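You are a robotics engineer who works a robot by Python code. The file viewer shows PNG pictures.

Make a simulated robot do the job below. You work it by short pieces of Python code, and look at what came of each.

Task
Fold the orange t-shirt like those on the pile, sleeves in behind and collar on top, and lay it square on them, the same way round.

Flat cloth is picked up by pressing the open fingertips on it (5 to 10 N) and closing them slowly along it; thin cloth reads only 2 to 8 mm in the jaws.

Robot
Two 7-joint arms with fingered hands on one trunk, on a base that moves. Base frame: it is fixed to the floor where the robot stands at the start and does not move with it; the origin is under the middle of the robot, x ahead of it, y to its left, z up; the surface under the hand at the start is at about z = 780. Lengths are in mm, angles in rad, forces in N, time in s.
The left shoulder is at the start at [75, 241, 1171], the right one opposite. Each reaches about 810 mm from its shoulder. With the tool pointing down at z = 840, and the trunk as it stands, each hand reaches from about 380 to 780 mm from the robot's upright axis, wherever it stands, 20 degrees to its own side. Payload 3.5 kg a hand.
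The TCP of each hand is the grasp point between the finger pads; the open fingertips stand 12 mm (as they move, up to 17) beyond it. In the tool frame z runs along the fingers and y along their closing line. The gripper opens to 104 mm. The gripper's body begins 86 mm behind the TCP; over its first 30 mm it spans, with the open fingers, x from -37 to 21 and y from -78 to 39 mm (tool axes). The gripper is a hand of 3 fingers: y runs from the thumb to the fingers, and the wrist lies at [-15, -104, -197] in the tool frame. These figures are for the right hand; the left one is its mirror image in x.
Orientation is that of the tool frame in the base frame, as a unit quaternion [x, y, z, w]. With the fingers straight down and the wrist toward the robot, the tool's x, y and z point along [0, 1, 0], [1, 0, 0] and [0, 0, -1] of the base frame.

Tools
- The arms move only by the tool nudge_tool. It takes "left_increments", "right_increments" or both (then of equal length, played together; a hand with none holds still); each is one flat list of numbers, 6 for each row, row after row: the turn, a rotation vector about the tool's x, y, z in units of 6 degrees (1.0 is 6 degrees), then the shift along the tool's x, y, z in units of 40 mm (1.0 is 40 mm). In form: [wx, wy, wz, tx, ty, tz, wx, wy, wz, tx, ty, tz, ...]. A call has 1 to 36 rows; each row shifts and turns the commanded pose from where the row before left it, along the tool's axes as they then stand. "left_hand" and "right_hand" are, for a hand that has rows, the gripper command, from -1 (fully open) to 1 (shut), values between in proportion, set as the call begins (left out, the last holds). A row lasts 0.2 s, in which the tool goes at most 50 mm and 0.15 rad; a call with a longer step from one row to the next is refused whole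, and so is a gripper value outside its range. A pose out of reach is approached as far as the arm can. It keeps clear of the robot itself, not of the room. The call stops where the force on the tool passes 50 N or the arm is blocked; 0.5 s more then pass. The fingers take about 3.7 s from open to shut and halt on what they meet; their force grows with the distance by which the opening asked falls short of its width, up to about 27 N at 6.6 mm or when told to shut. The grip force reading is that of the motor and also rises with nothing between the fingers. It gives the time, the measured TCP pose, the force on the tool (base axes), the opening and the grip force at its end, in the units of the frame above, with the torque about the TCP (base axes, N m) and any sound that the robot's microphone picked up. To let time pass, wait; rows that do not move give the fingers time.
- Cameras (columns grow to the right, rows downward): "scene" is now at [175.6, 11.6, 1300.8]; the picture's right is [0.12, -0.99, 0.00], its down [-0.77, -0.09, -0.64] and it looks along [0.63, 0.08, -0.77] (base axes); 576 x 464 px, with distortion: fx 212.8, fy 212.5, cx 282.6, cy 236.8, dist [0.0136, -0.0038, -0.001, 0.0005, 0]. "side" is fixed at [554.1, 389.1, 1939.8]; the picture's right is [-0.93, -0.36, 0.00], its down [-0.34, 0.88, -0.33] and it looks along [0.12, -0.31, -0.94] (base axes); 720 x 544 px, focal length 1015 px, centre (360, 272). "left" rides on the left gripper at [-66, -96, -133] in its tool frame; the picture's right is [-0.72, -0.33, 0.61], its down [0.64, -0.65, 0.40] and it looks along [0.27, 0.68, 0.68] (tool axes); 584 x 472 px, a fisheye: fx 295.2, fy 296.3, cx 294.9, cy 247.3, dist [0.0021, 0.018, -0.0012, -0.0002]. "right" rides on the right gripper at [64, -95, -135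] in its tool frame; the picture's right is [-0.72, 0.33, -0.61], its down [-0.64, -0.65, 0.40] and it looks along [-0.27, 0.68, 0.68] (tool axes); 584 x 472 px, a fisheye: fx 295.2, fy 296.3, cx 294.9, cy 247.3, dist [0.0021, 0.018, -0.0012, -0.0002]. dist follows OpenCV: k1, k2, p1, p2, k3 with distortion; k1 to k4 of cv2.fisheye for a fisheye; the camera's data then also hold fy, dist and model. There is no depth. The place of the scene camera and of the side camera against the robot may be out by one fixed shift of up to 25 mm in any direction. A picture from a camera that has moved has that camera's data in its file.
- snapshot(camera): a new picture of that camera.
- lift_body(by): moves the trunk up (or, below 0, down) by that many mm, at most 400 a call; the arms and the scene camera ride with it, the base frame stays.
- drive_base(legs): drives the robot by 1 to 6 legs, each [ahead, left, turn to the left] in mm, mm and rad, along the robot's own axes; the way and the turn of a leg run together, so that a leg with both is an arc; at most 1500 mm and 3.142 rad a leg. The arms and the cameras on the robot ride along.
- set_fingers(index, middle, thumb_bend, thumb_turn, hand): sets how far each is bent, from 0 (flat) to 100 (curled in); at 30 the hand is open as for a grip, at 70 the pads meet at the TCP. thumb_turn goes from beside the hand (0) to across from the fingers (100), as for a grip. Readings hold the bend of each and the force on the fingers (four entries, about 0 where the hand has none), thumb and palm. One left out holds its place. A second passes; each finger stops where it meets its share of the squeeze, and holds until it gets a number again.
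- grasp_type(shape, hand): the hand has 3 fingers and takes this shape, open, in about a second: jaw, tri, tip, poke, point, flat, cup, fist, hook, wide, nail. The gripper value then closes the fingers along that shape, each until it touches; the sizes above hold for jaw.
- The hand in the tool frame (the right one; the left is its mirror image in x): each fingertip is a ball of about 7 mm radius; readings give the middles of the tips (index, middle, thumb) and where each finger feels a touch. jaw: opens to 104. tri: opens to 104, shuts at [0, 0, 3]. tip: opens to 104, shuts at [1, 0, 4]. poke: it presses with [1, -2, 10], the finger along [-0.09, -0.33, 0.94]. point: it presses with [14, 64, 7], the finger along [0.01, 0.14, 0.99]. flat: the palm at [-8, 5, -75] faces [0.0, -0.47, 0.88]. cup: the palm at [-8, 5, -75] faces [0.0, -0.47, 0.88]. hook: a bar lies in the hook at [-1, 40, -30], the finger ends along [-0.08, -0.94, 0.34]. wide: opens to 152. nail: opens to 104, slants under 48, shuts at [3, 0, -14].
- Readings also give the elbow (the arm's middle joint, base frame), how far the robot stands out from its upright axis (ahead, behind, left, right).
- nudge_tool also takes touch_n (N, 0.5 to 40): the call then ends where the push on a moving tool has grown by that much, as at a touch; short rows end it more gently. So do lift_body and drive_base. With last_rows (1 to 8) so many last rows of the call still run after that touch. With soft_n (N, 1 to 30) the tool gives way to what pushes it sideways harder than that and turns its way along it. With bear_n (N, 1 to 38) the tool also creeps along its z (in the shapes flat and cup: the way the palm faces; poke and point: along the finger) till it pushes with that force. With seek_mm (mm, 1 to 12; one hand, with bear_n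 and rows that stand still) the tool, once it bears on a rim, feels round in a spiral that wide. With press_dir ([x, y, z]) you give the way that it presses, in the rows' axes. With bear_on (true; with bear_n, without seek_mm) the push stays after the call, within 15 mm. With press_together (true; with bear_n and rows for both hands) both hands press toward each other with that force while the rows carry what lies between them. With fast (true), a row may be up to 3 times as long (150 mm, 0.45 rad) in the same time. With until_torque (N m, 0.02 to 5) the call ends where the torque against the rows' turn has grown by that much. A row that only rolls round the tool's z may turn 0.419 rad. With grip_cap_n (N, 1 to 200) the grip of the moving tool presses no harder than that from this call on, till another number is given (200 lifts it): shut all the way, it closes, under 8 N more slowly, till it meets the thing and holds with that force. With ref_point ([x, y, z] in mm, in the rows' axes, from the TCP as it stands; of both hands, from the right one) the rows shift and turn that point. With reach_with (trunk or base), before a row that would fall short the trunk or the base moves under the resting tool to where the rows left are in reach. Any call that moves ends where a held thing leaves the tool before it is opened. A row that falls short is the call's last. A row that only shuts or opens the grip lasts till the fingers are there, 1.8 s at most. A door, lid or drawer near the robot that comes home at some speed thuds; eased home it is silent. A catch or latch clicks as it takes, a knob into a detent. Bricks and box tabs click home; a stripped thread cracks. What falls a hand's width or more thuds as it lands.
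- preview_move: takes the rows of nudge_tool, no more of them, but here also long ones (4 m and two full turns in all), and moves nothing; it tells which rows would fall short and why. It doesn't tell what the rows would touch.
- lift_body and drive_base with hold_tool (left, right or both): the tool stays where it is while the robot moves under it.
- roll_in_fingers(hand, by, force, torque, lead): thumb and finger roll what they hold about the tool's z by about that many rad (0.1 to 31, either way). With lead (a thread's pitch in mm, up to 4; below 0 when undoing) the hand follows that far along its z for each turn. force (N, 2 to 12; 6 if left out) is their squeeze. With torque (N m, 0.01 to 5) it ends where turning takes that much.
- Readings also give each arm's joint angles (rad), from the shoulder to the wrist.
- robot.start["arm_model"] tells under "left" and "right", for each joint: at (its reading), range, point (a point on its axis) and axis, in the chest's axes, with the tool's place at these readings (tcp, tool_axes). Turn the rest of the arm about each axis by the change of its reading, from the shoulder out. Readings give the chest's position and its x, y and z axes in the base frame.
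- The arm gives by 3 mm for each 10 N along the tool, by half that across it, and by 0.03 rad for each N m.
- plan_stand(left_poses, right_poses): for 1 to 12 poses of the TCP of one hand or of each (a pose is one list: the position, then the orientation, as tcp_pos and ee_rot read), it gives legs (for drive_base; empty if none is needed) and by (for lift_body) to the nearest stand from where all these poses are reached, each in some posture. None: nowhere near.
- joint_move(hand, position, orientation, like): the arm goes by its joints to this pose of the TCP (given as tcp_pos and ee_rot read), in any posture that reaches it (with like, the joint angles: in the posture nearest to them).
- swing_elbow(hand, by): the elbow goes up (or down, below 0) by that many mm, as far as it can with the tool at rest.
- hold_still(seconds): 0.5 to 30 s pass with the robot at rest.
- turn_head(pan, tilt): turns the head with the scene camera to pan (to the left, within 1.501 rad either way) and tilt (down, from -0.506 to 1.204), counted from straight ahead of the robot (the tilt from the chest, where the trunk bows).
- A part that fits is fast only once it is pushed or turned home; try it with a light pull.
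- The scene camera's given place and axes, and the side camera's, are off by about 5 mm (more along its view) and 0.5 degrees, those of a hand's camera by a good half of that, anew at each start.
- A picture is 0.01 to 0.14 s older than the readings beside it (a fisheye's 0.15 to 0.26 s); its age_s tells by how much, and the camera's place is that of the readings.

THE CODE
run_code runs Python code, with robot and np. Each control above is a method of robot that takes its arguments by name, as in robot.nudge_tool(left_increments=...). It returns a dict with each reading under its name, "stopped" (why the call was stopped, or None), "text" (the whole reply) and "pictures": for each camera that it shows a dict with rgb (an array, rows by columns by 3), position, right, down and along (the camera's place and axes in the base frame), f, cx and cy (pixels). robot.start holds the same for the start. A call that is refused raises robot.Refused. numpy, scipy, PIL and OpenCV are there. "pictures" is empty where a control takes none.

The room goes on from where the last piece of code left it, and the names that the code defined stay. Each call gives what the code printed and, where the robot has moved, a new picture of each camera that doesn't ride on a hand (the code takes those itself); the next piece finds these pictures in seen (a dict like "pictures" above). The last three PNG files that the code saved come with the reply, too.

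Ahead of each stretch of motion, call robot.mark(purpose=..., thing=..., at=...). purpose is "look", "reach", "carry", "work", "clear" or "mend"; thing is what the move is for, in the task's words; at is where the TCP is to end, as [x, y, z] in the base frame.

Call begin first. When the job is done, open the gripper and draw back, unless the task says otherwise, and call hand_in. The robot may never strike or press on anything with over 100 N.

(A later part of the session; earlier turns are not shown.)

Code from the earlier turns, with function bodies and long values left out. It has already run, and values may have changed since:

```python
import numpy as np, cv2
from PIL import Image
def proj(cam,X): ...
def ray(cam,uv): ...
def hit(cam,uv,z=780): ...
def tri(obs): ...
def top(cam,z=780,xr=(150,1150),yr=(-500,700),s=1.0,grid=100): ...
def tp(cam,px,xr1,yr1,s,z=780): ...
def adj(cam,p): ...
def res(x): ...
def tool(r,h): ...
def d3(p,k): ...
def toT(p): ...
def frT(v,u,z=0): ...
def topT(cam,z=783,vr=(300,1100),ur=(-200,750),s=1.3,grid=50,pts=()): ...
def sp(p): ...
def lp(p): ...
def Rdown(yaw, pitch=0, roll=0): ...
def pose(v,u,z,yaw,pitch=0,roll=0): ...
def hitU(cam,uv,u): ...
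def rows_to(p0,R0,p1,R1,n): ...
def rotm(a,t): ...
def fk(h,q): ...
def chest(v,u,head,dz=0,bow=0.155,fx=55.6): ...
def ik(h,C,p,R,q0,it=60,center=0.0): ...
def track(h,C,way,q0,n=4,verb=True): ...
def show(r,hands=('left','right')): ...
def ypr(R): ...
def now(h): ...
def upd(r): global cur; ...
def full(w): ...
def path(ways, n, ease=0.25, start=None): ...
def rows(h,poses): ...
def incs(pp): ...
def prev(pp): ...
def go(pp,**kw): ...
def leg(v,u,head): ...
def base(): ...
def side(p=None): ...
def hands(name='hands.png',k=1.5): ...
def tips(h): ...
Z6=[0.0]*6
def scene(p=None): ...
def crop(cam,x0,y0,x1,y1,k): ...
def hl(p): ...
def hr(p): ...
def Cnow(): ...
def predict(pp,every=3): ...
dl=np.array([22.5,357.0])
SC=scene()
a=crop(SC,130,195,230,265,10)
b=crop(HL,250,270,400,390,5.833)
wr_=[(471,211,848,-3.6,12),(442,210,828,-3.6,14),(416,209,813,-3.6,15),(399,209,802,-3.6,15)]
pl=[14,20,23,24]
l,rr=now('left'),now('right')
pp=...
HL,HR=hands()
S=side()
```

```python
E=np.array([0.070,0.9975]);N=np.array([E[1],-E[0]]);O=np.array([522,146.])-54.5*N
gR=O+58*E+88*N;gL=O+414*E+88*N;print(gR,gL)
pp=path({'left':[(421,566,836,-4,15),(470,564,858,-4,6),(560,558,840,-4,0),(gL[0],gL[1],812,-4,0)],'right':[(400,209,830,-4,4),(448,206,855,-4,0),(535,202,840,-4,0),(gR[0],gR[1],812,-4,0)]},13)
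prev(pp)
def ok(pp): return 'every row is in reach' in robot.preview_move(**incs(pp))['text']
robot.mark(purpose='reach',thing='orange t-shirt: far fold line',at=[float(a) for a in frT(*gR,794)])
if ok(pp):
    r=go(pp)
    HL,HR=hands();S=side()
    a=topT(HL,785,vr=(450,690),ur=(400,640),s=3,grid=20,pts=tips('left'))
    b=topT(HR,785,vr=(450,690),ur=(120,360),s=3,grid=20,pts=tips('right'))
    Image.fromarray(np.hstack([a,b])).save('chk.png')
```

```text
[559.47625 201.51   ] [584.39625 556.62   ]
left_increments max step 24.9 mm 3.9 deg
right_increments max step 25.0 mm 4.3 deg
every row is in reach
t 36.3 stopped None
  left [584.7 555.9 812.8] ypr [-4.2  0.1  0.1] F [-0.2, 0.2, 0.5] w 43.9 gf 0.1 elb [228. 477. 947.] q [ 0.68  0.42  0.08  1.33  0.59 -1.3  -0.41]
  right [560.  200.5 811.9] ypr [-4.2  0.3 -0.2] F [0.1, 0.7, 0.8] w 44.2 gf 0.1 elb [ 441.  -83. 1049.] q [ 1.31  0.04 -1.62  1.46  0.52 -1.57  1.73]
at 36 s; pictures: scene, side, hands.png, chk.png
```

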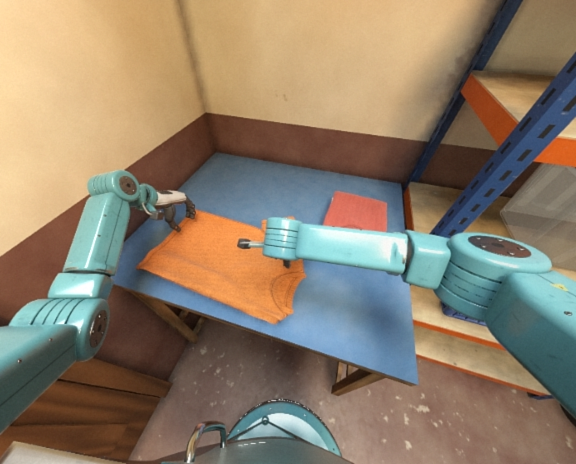

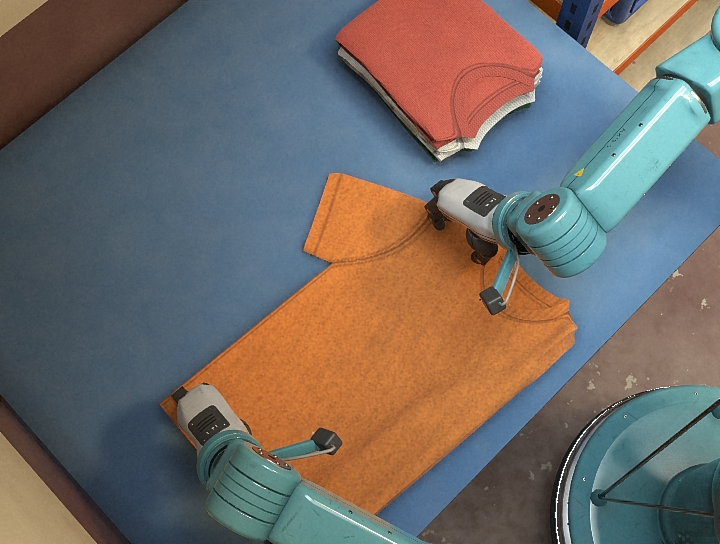

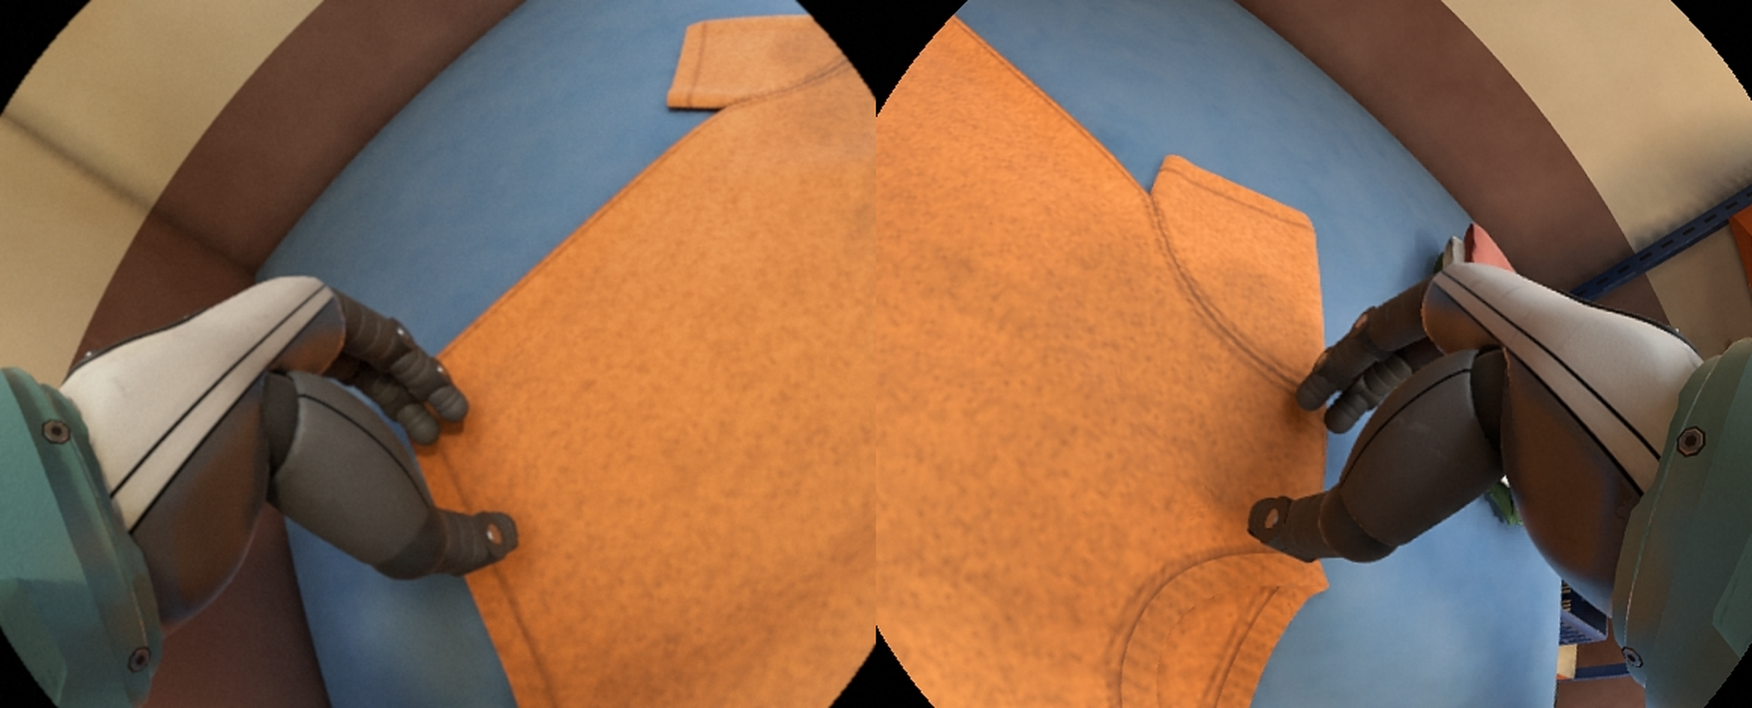

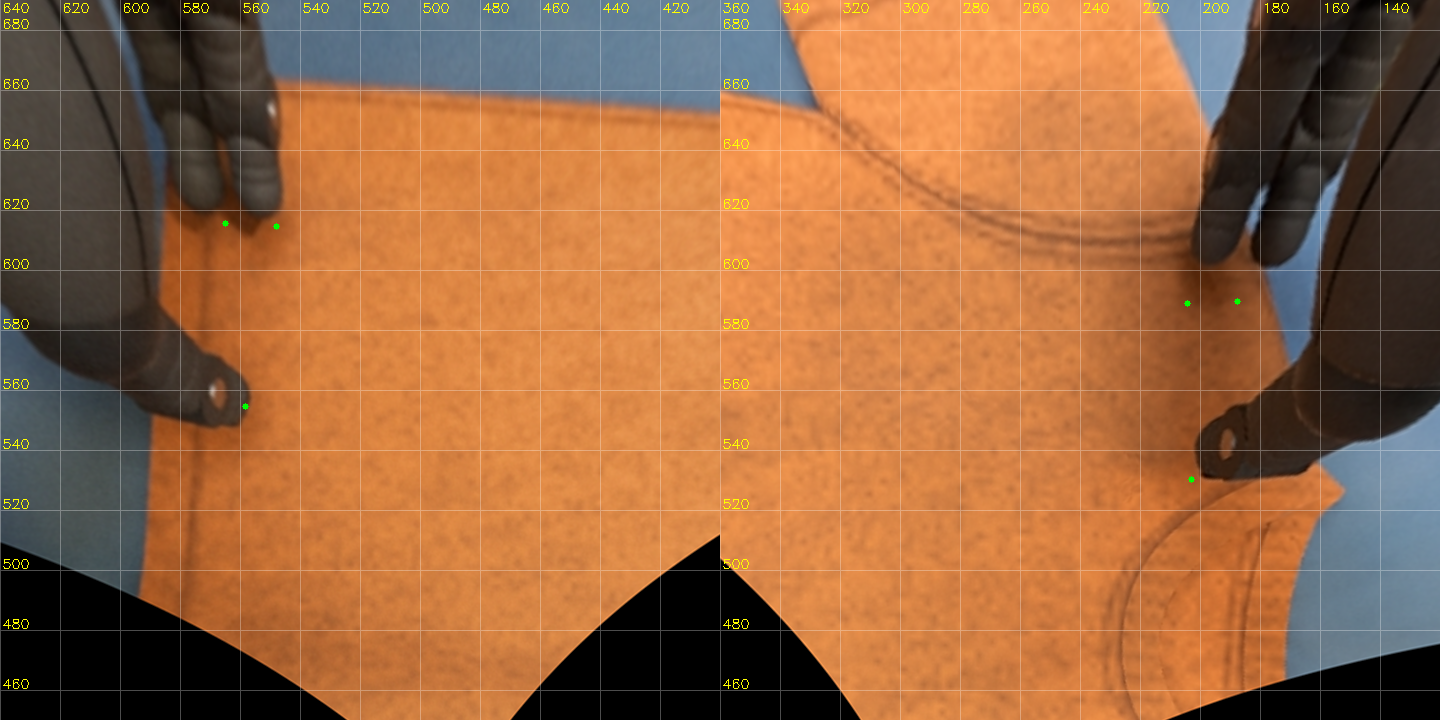

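```python
pp=path({'left':[(gL[0]-3,gL[1],798,-4)],'right':[(gR[0]-3,gR[1]+5,798,-4)]},3)
r=go(pp)
r=upd(robot.nudge_tool(left_increments=Z6*4,right_increments=Z6*4,bear_n=7));show(r)
cl=[0,0,0,0,-2.5/40,0]*8+Z6*2
r=upd(robot.nudge_tool(left_increments=cl,right_increments=cl,bear_n=7,left_hand=1,right_hand=1));show(r)
print(r['left_fingertips'],r['right_fingertips'])
HL,HR=hands();S=side()
Image.fromarray(topT(S,786,vr=(330,800),ur=(100,700),s=2.2,grid=20)).save('a.png')
```

```text
t 37.4 stopped None
  left [581.2 556.2 797.9] ypr [-4.1  0.2  0.1] F [0.1, 0.0, 0.7] w 43.9 gf 0.0 elb [223. 475. 943.] q [ 0.65  0.41  0.08  1.31  0.59 -1.26 -0.43]
  right [556.1 206.9 798.6] ypr [-4.2 -0.4  0.1] F [0.0, 0.1, 0.3] w 44.2 gf 0.0 elb [ 436.  -76. 1042.] q [ 1.29  0.02 -1.62  1.42  0.51 -1.54  1.74]
t 38.4 stopped None
  left [581.5 557.  793.6] ypr [-4.1  0.4  0.2] F [-0.3, 0.4, 7.0] w 44.2 gf 0.1 elb [223. 474. 942.] q [ 0.65  0.41  0.08  1.3   0.59 -1.24 -0.44]
  right [556.  206.7 793.6] ypr [-4.3  0.1  0.2] F [-0.2, -0.7, 6.6] w 44.2 gf 0.1 elb [ 434.  -76. 1039.] q [ 1.28  0.01 -1.63  1.4   0.49 -1.53  1.74]
t 41.0 stopped None
  left [562.8 557.1 794.1] ypr [-4.1  0.4  0. ] F [2.2, -0.7, 6.2] w 0.0 gf 27.2 elb [205. 477. 934.] q [ 0.58  0.43  0.1   1.39  0.62 -1.27 -0.42]
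  right [537.  208.5 793.6] ypr [-4.2  0.1  0.4] F [1.7, -0.2, 8.7] w 18.4 gf 0.0 elb [ 431.  -75. 1034.] q [ 1.26  0.01 -1.64  1.46  0.48 -1.58  1.77]
[[-5.1, 2.7, 3.7], [9.6, 1.8, 4.0], [0.4, -9.2, 4.4]] [[5.8, 25.5, 3.8], [-10.8, 18.3, 4.6], [0.3, -8.7, 2.9]]
at 42 s; pictures: scene, side, hands.png, a.png
```

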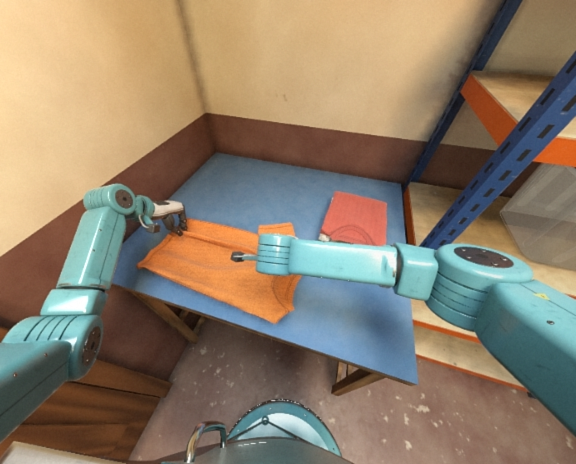

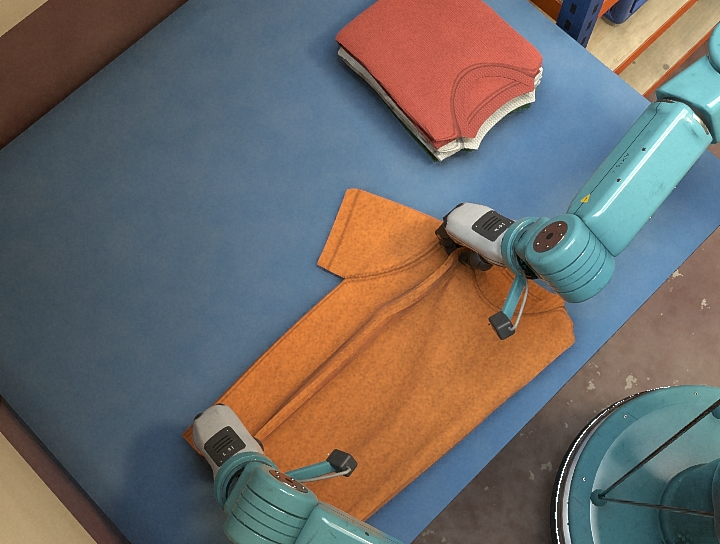

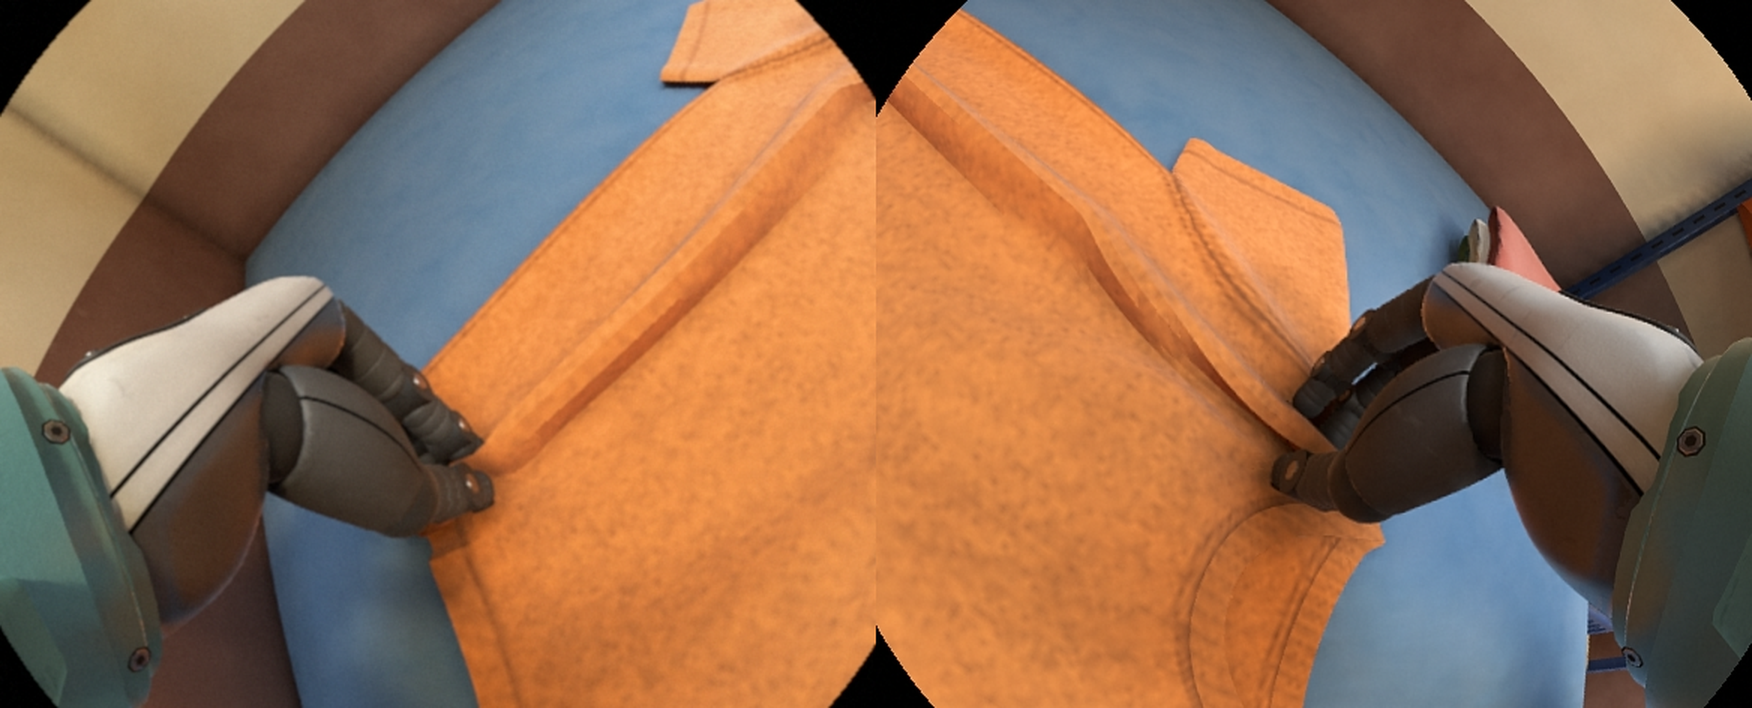

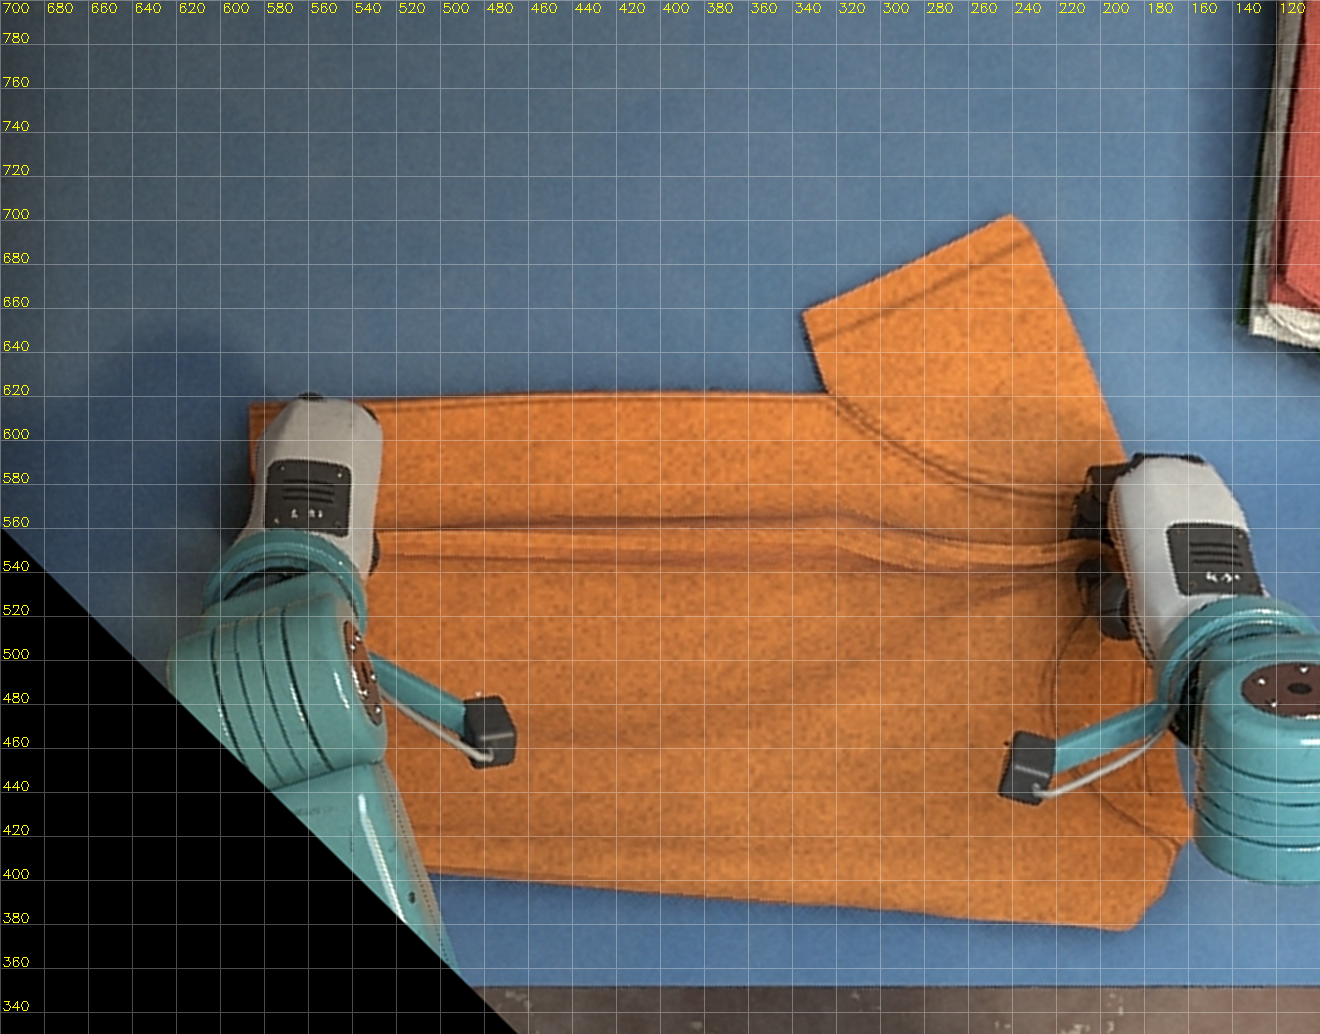

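```python
print(r['text'][:1500])
r=upd(robot.nudge_tool(right_increments=Z6*6,bear_n=5.5,right_hand=1));show(r)
print(r['right_fingertips'],r['right_bend'])
HL,HR=hands()
```

```text
clock: 41.0
left_tcp_pos: [744.4, 270.2, 794.1]
left_ee_rot: [0.861, 0.509, 0.002, 0.003]
left_wrist_force: [2.2, -0.7, 6.2]
left_mean force: [2.32, -2.09, 6.84]
left_moment: [0.06, 0.03, 0.0]
left_width: 0.0
left_finger_force: 27.2
left_shape: jaw
left_bend: [69.0, 71.0, 70.0, 100.0]
left_finger forces: [0.0, 0.0, 0.0, 0.1, 0.0, 0.0]
left_fingertips: [[-5.1, 2.7, 3.7], [9.6, 1.8, 4.0], [0.4, -9.2, 4.4]]
left_joint angles: [0.585, 0.426, 0.105, 1.386, 0.616, -1.269, -0.422]
left_elbow: [386.0, 347.0, 934.0]
right_tcp_pos: [574.9, -35.6, 793.6]
right_ee_rot: [0.862, 0.508, 0.003, -0.001]
right_wrist_force: [1.7, -0.2, 8.7]
right_mean force: [1.88, -0.58, 7.17]
right_moment: [-0.07, 0.12, 0.0]
right_width: 18.4
right_finger_force: 0.0
right_shape: jaw
right_bend: [56.0, 61.0, 69.0, 100.0]
right_finger forces: [0.0, 0.0, 0.1, 0.0, 0.0, 0.0]
right_fingertips: [[5.8, 25.5, 3.8], [-10.8, 18.3, 4.6], [0.3, -8.7, 2.9]]
right_joint angles: [1.26, 0.01, -1.635, 1.463, 0.475, -1.58, 1.773]
right_elbow: [360.0, -249.0, 1034.0]
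left joints allow a turn about the tool's z of: [1.047, -2.269]
right joints allow a turn about the tool's z of: [0.873, -1.396]
trunk travel left (down, up): [-268.0, 486.0]
robot x, y, heading: [81.7, 46.6, -0.258]
stands out: [630.0, 240.0, 470.0, 300.0]
chest position: [135.9, 32.3, 1174.1]
chest axes: [[0.9548, -0.2544, -0.1536], [0.2576, 0.9663, 0.0006], [0.1483, -0.0401, 0.9881]]
head pan, tilt: [0.124, 0.881]
t 43.5 stopped None
  left [562.7 558.  794.1] ypr [-4.1  0.4  0. ] F [1.1, -0.9, 7.0] w 0.0 gf 26.9 elb [205. 477. 934.] q [ 0.58  0.43  0.11  1.39  0.62 -1.27 -0.42]
  right [537.2 208.8 792.7] ypr [-4.2  0.2  0.3] F [2.1, 0.6, 5.5] w 10.9 gf 27.1 elb [ 431.  -75. 1033.] q [ 1.26  0.01 -1.64  1.46  0.47 -1.58  1.77]
[[5.9, 21.5, 3.0], [-10.9, 16.5, 2.4], [1.1, 4.6, 0.2]] [60.0, 64.0, 70.0, 100.0]
at 44 s; pictures: scene, side, hands.png
```

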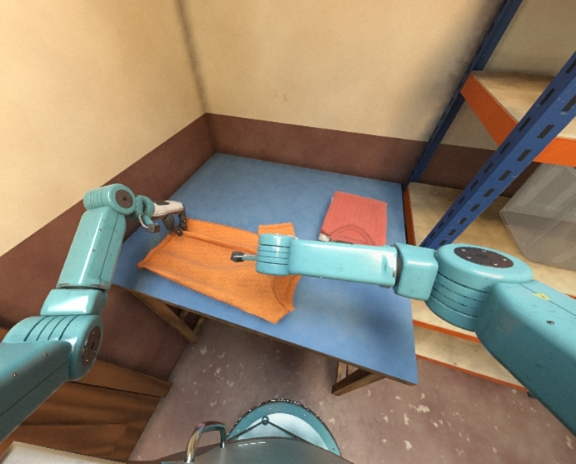

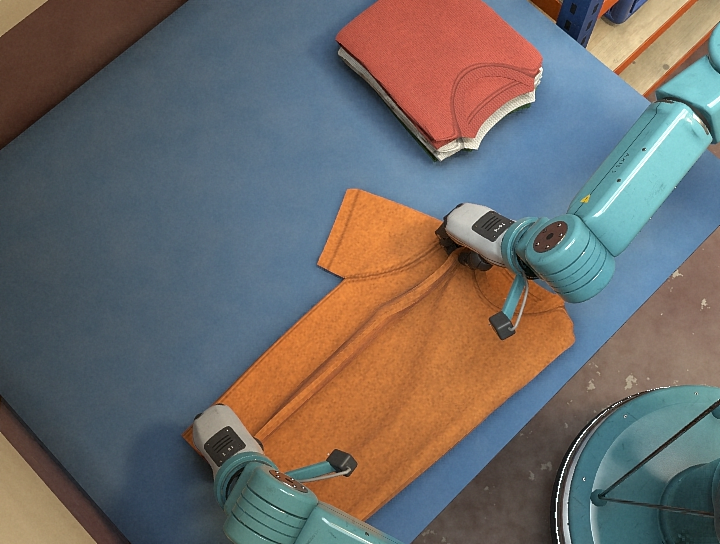

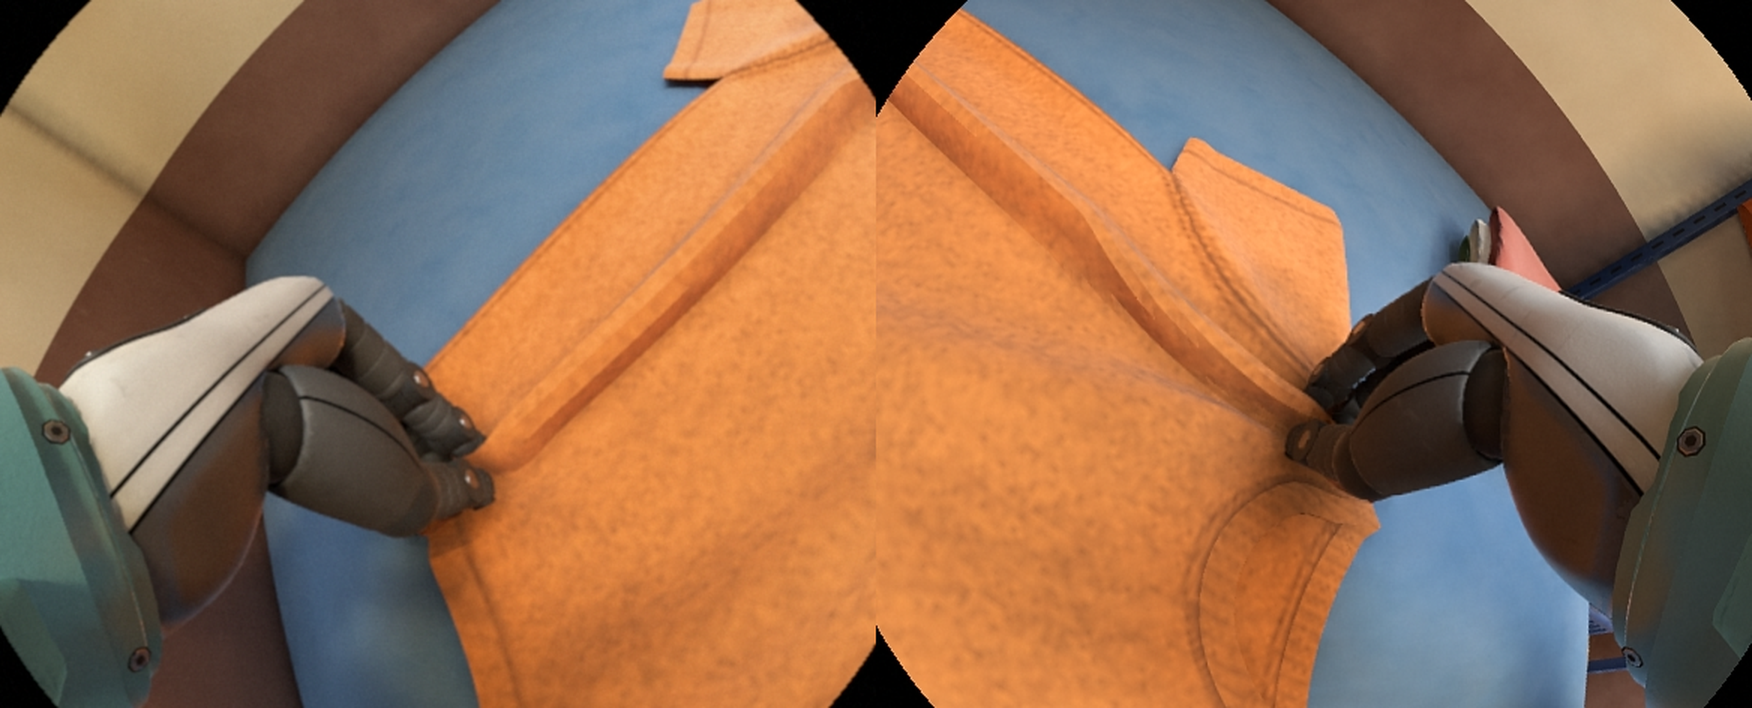

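```python
def both(way,vr0=380,vl0=406,ur=209,ul=558,offr=11):
    # way: x (from near fold), z, pitch right, pitch left
    R_=[];L_=[]
    for x_,z_,pr,pl in way:
        du=-0.07*(x_-160)
        R_.append((vr0+x_-offr*np.cos(np.radians(pr)),ur+du,z_-offr*np.sin(np.radians(pr)),-4,pr));L_.append((vl0+x_,ul+du,z_,-4,pl))
    return {'right':R_,'left':L_}
for xt,pt in [(-10,-15),(-10,-25),(5,-25)]:
    pp=path(both([(140,825,0,0),(90,880,-6,-6),(35,925,-12,-12),(xt,946,pt,pt)]),20)
    prev(pp)
predict(pp,4)
```

```text
right_increments max step 14.8 mm 1.5 deg
left_increments max step 15.0 mm 1.5 deg
every row is in reach
right_increments max step 15.0 mm 3.3 deg
left_increments max step 15.2 mm 3.3 deg
every row is in reach
right_increments max step 15.6 mm 3.3 deg
left_increments max step 15.5 mm 3.3 deg
every row is in reach
r [516. 210. 817.  -4.   0.   0.] e0 elb [ 434.  -76. 1040.] u range -78 156 q4,6,7 [ 1.57 -1.68  1.8 ]
r [477. 213. 862.  -4.  -3.   0.] e0 elb [ 438.  -70. 1051.] u range -70 154 q4,6,7 [ 1.71 -1.84  1.83]
r [434. 216. 903.  -4.  -8.   0.] e0 elb [ 440.  -58. 1065.] u range -58 146 q4,6,7 [ 1.81 -1.98  1.89]
r [392. 219. 937.  -4. -16.   0.] e0 elb [ 448.  -47. 1099.] u range -49 140 q4,6,7 [ 1.86 -1.98  2.02]
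r [375. 220. 951.  -4. -25.   0.] e0 elb [ 447.  -49. 1094.] u range -57 145 q4,6,7 [ 1.82 -1.98  1.99]
l [551. 559. 817.  -4.   0.   0.] e0 elb [197. 483. 935.] u range 316 608 q4,6,7 [ 1.48 -1.35 -0.38]
l [515. 562. 861.  -4.  -3.   0.] e0 elb [187. 500. 942.] u range 307 621 q4,6,7 [ 1.65 -1.56 -0.3 ]
l [471. 565. 902.  -4.  -8.   0.] e0 elb [177. 518. 953.] u range 305 628 q4,6,7 [ 1.8  -1.78 -0.23]
l [429. 568. 934.  -4. -16.   0.] e0 elb [173. 540. 973.] u range 306 629 q4,6,7 [ 1.86 -1.98 -0.15]
l [411. 569. 946.  -4. -25.   0.] e0 elb [ 164.  579. 1020.] u range 305 628 q4,6,7 [ 1.81 -1.98  0.01]
at 44 s; pictures: scene, side
```

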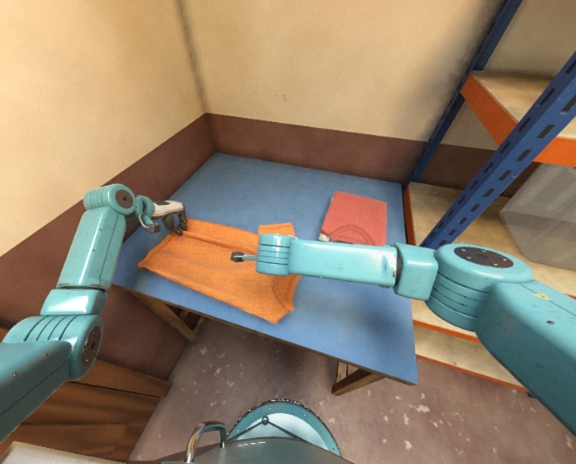

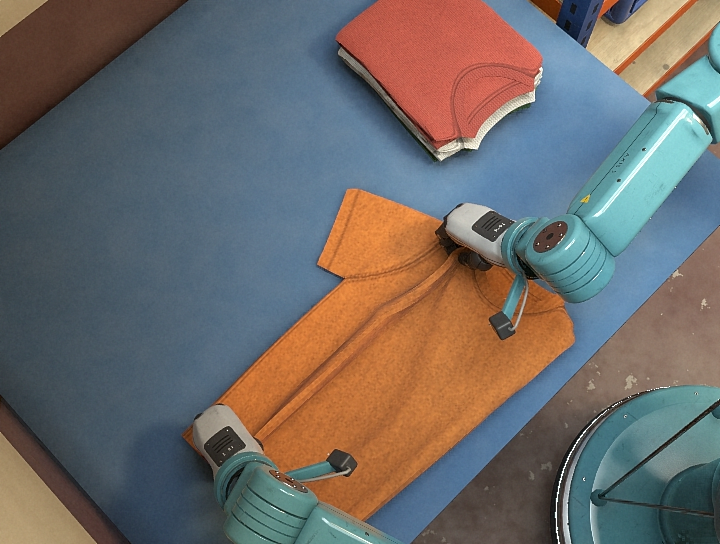

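```python
robot.mark(purpose='work',thing='orange t-shirt: fold the far sleeve in behind',at=[float(a) for a in frT(530,209,803)])
pp=path(both([(138,826,0,0),(88,880,-6,-6),(35,925,-13,-12),(-8,946,-20,-18)]),20)
pa={h:w[:9] for h,w in pp.items()};pb={h:w[9:] for h,w in pp.items()}
r=go(pa);print(r['left_fingertips'],r['right_fingertips'])
HL,HR=hands()
```

```text
t 45.8 stopped None
  left [503.8 562.2 865.8] ypr [-3.8 -5.  -0.2] F [0.0, -0.4, -0.4] w 0.0 gf 26.8 elb [182. 505. 943.] q [ 0.54  0.54  0.17  1.69  0.68 -1.6  -0.28]
  right [466.9 213.  867.3] ypr [-3.9 -4.7 -0.4] F [0.0, 0.7, -0.4] w 9.9 gf 26.9 elb [ 441.  -68. 1058.] q [ 1.34 -0.01 -1.54  1.73  0.65 -1.86  1.85]
[[-7.5, 3.2, 3.8], [9.9, 1.2, 4.1], [1.3, -7.8, 2.8]] [[5.9, 21.5, 3.0], [-11.6, 13.7, 3.0], [3.3, 4.9, -0.1]]
at 46 s; pictures: scene, side, hands.png
```

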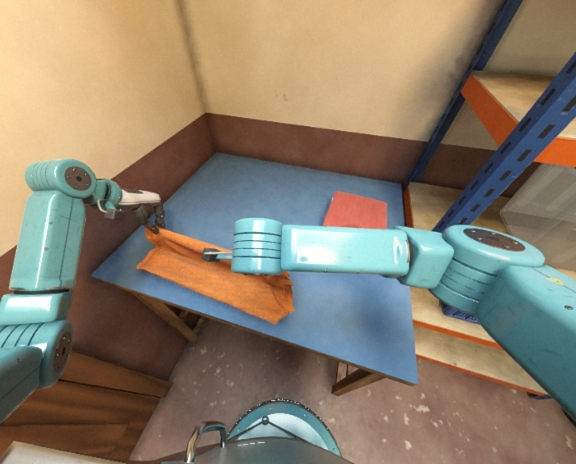

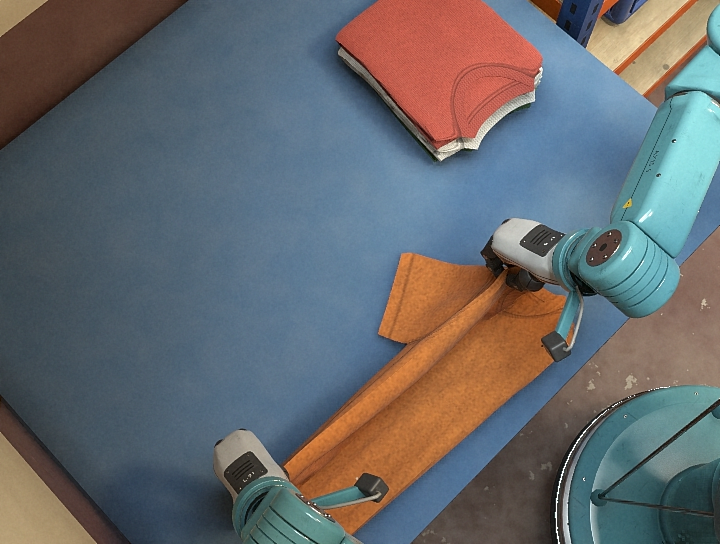

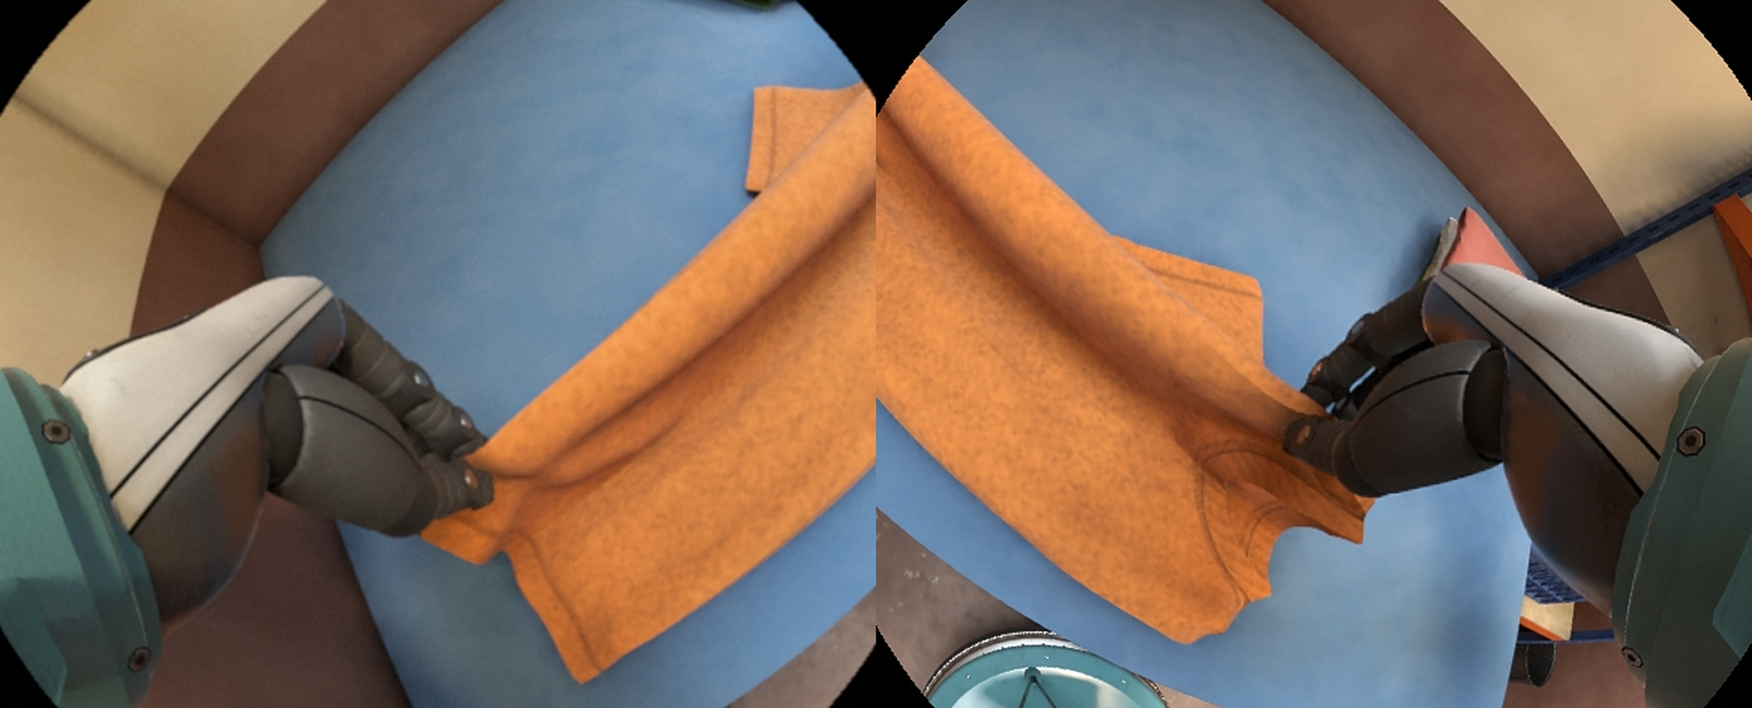

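```python
r=go(pb);print(r['left_fingertips'],r['right_fingertips'])
HL,HR=hands();S=side();SC=scene()
Image.fromarray(crop(S,280,230,660,544,3.5)).save('b.png')
```

```text
t 52.1 stopped None
  left [397.6 570.  945.1] ypr [ -4.2 -18.   -0.1] F [-1.5, -0.6, -0.2] w 0.0 gf 27.0 elb [ 117.  592. 1027.] q [ 0.44  1.01  0.11  1.94  1.14 -1.8   0.05]
  right [361.3 220.3 949.8] ypr [ -3.9 -20.3   0.3] F [1.1, 0.5, -0.3] w 9.9 gf 27.2 elb [ 456.  -44. 1171.] q [ 1.73 -0.08 -1.57  1.89  1.33 -1.74  2.19]
[[-7.5, 3.2, 3.8], [9.9, 1.2, 4.1], [1.3, -7.8, 2.8]] [[5.9, 21.5, 3.0], [-11.6, 13.7, 3.0], [3.3, 4.9, -0.1]]
at 53 s; pictures: scene, side, hands.png, b.png
```

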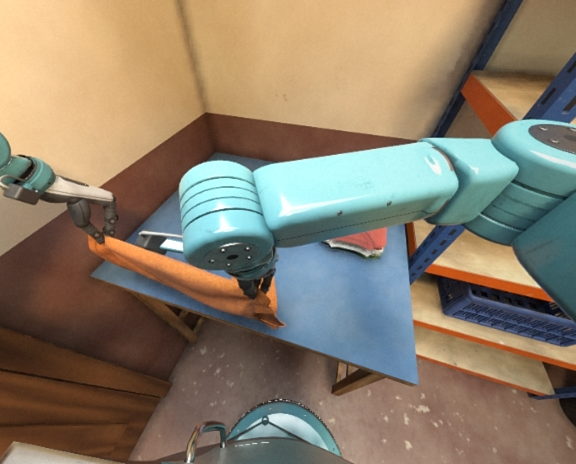

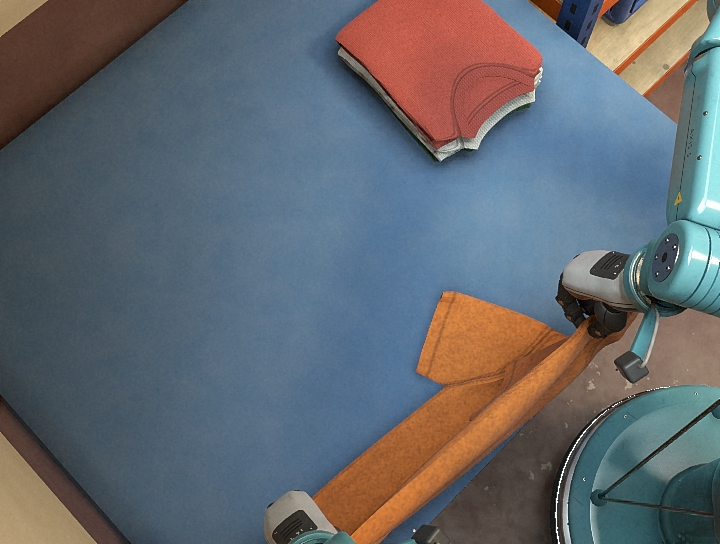

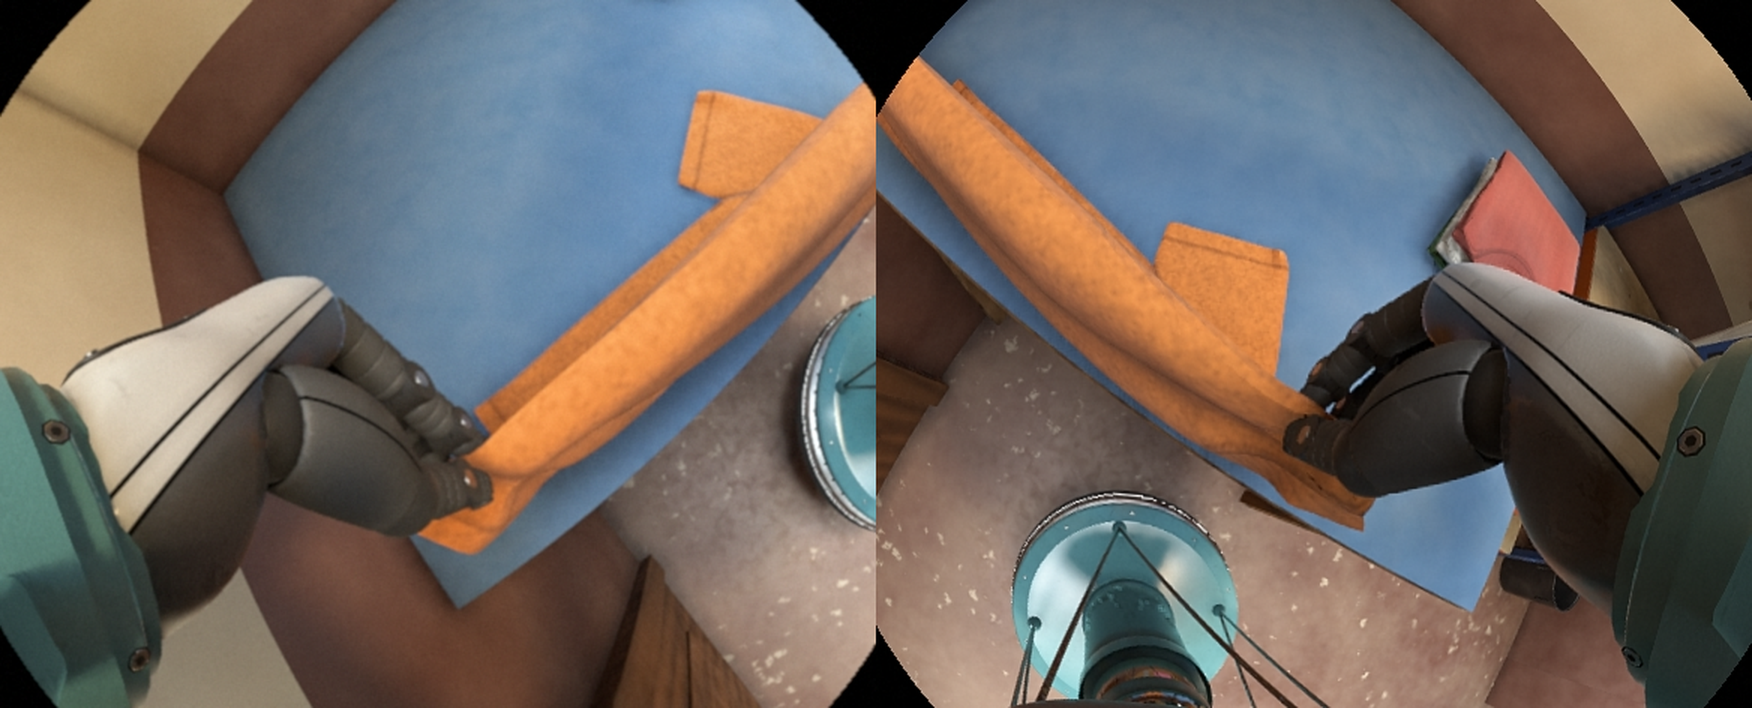

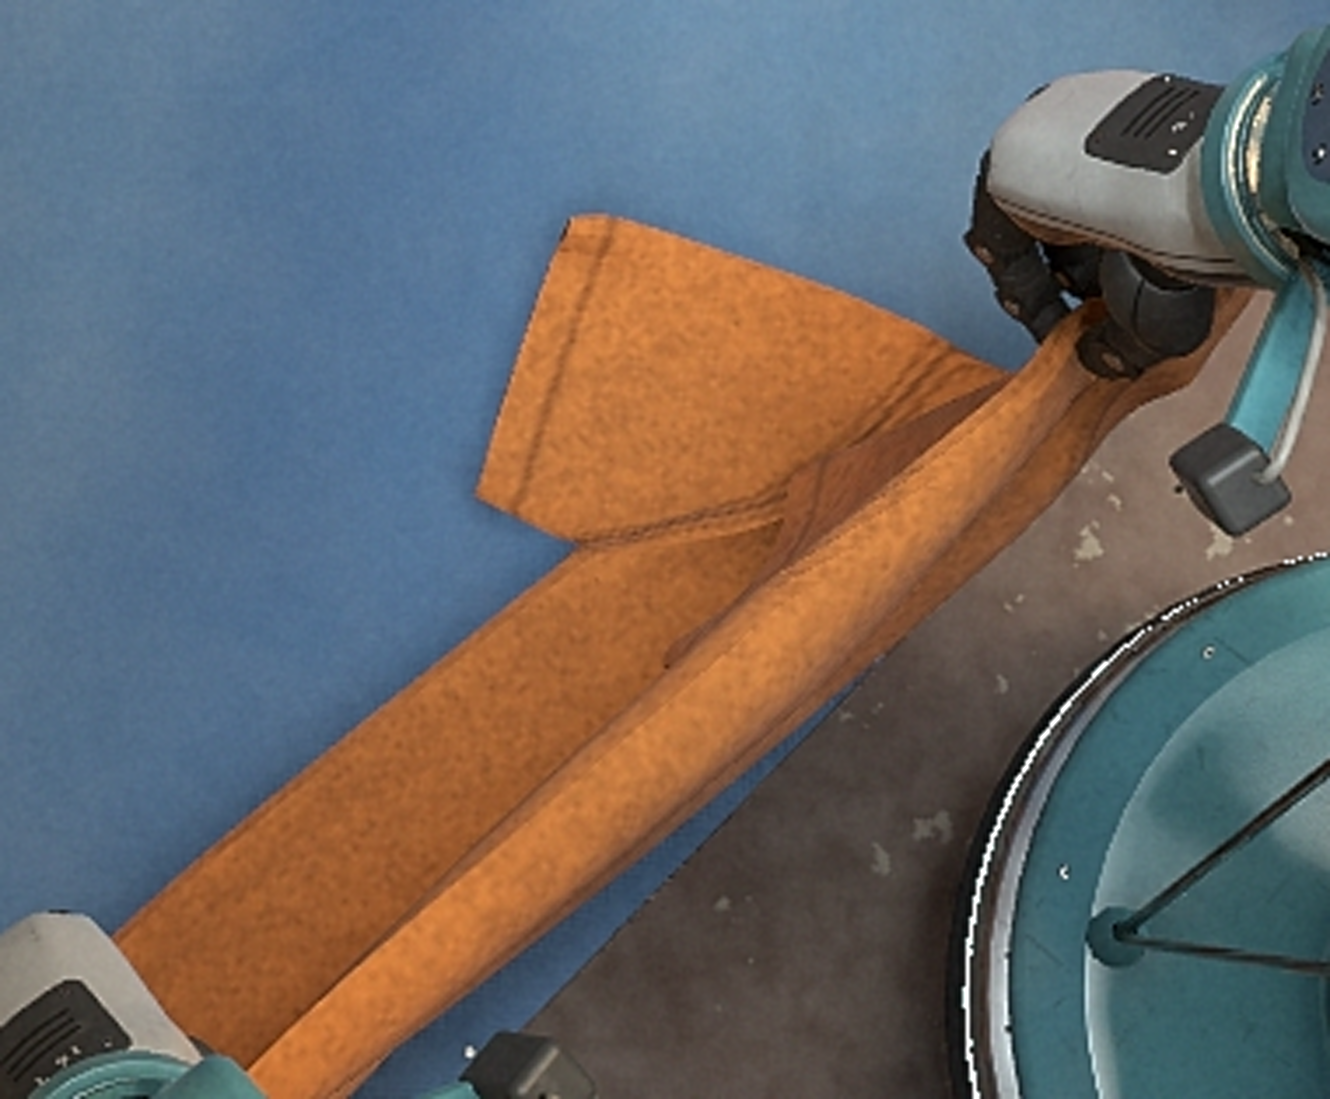

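```python
for n,p in dict(tip=(795,478),low=(668,662)).items():
    uv=(280+p[0]/3.5,230+p[1]/3.5)
    print(n,[toT(hit(S,uv,z)).round(0).tolist() for z in (788,800,815,850)])
Image.fromarray(topT(S,786,vr=(300,620),ur=(100,620),s=2.6,grid=20)).save('a.png')
Image.fromarray(crop(SC,80,215,310,345,6)).save('b.png')
for n,p in dict(hem=(476,408),slv=(708,91),slv2=(680,182)).items(): print(n,toT(hit(HL,hl(p),785)).round(0))
print('R hem',toT(hit(HR,hr((958,80)),785)).round(0))
```

```text
tip [[412.0, 265.0, 788.0], [411.0, 269.0, 800.0], [410.0, 273.0, 815.0], [407.0, 283.0, 850.0]]
low [[399.0, 340.0, 788.0], [398.0, 342.0, 800.0], [397.0, 346.0, 815.0], [395.0, 353.0, 850.0]]
hem [468. 592. 785.]
slv [520. 247. 785.]
slv2 [480. 345. 785.]
R hem [476. 606. 785.]
at 53 s; pictures: a.png, b.png
```

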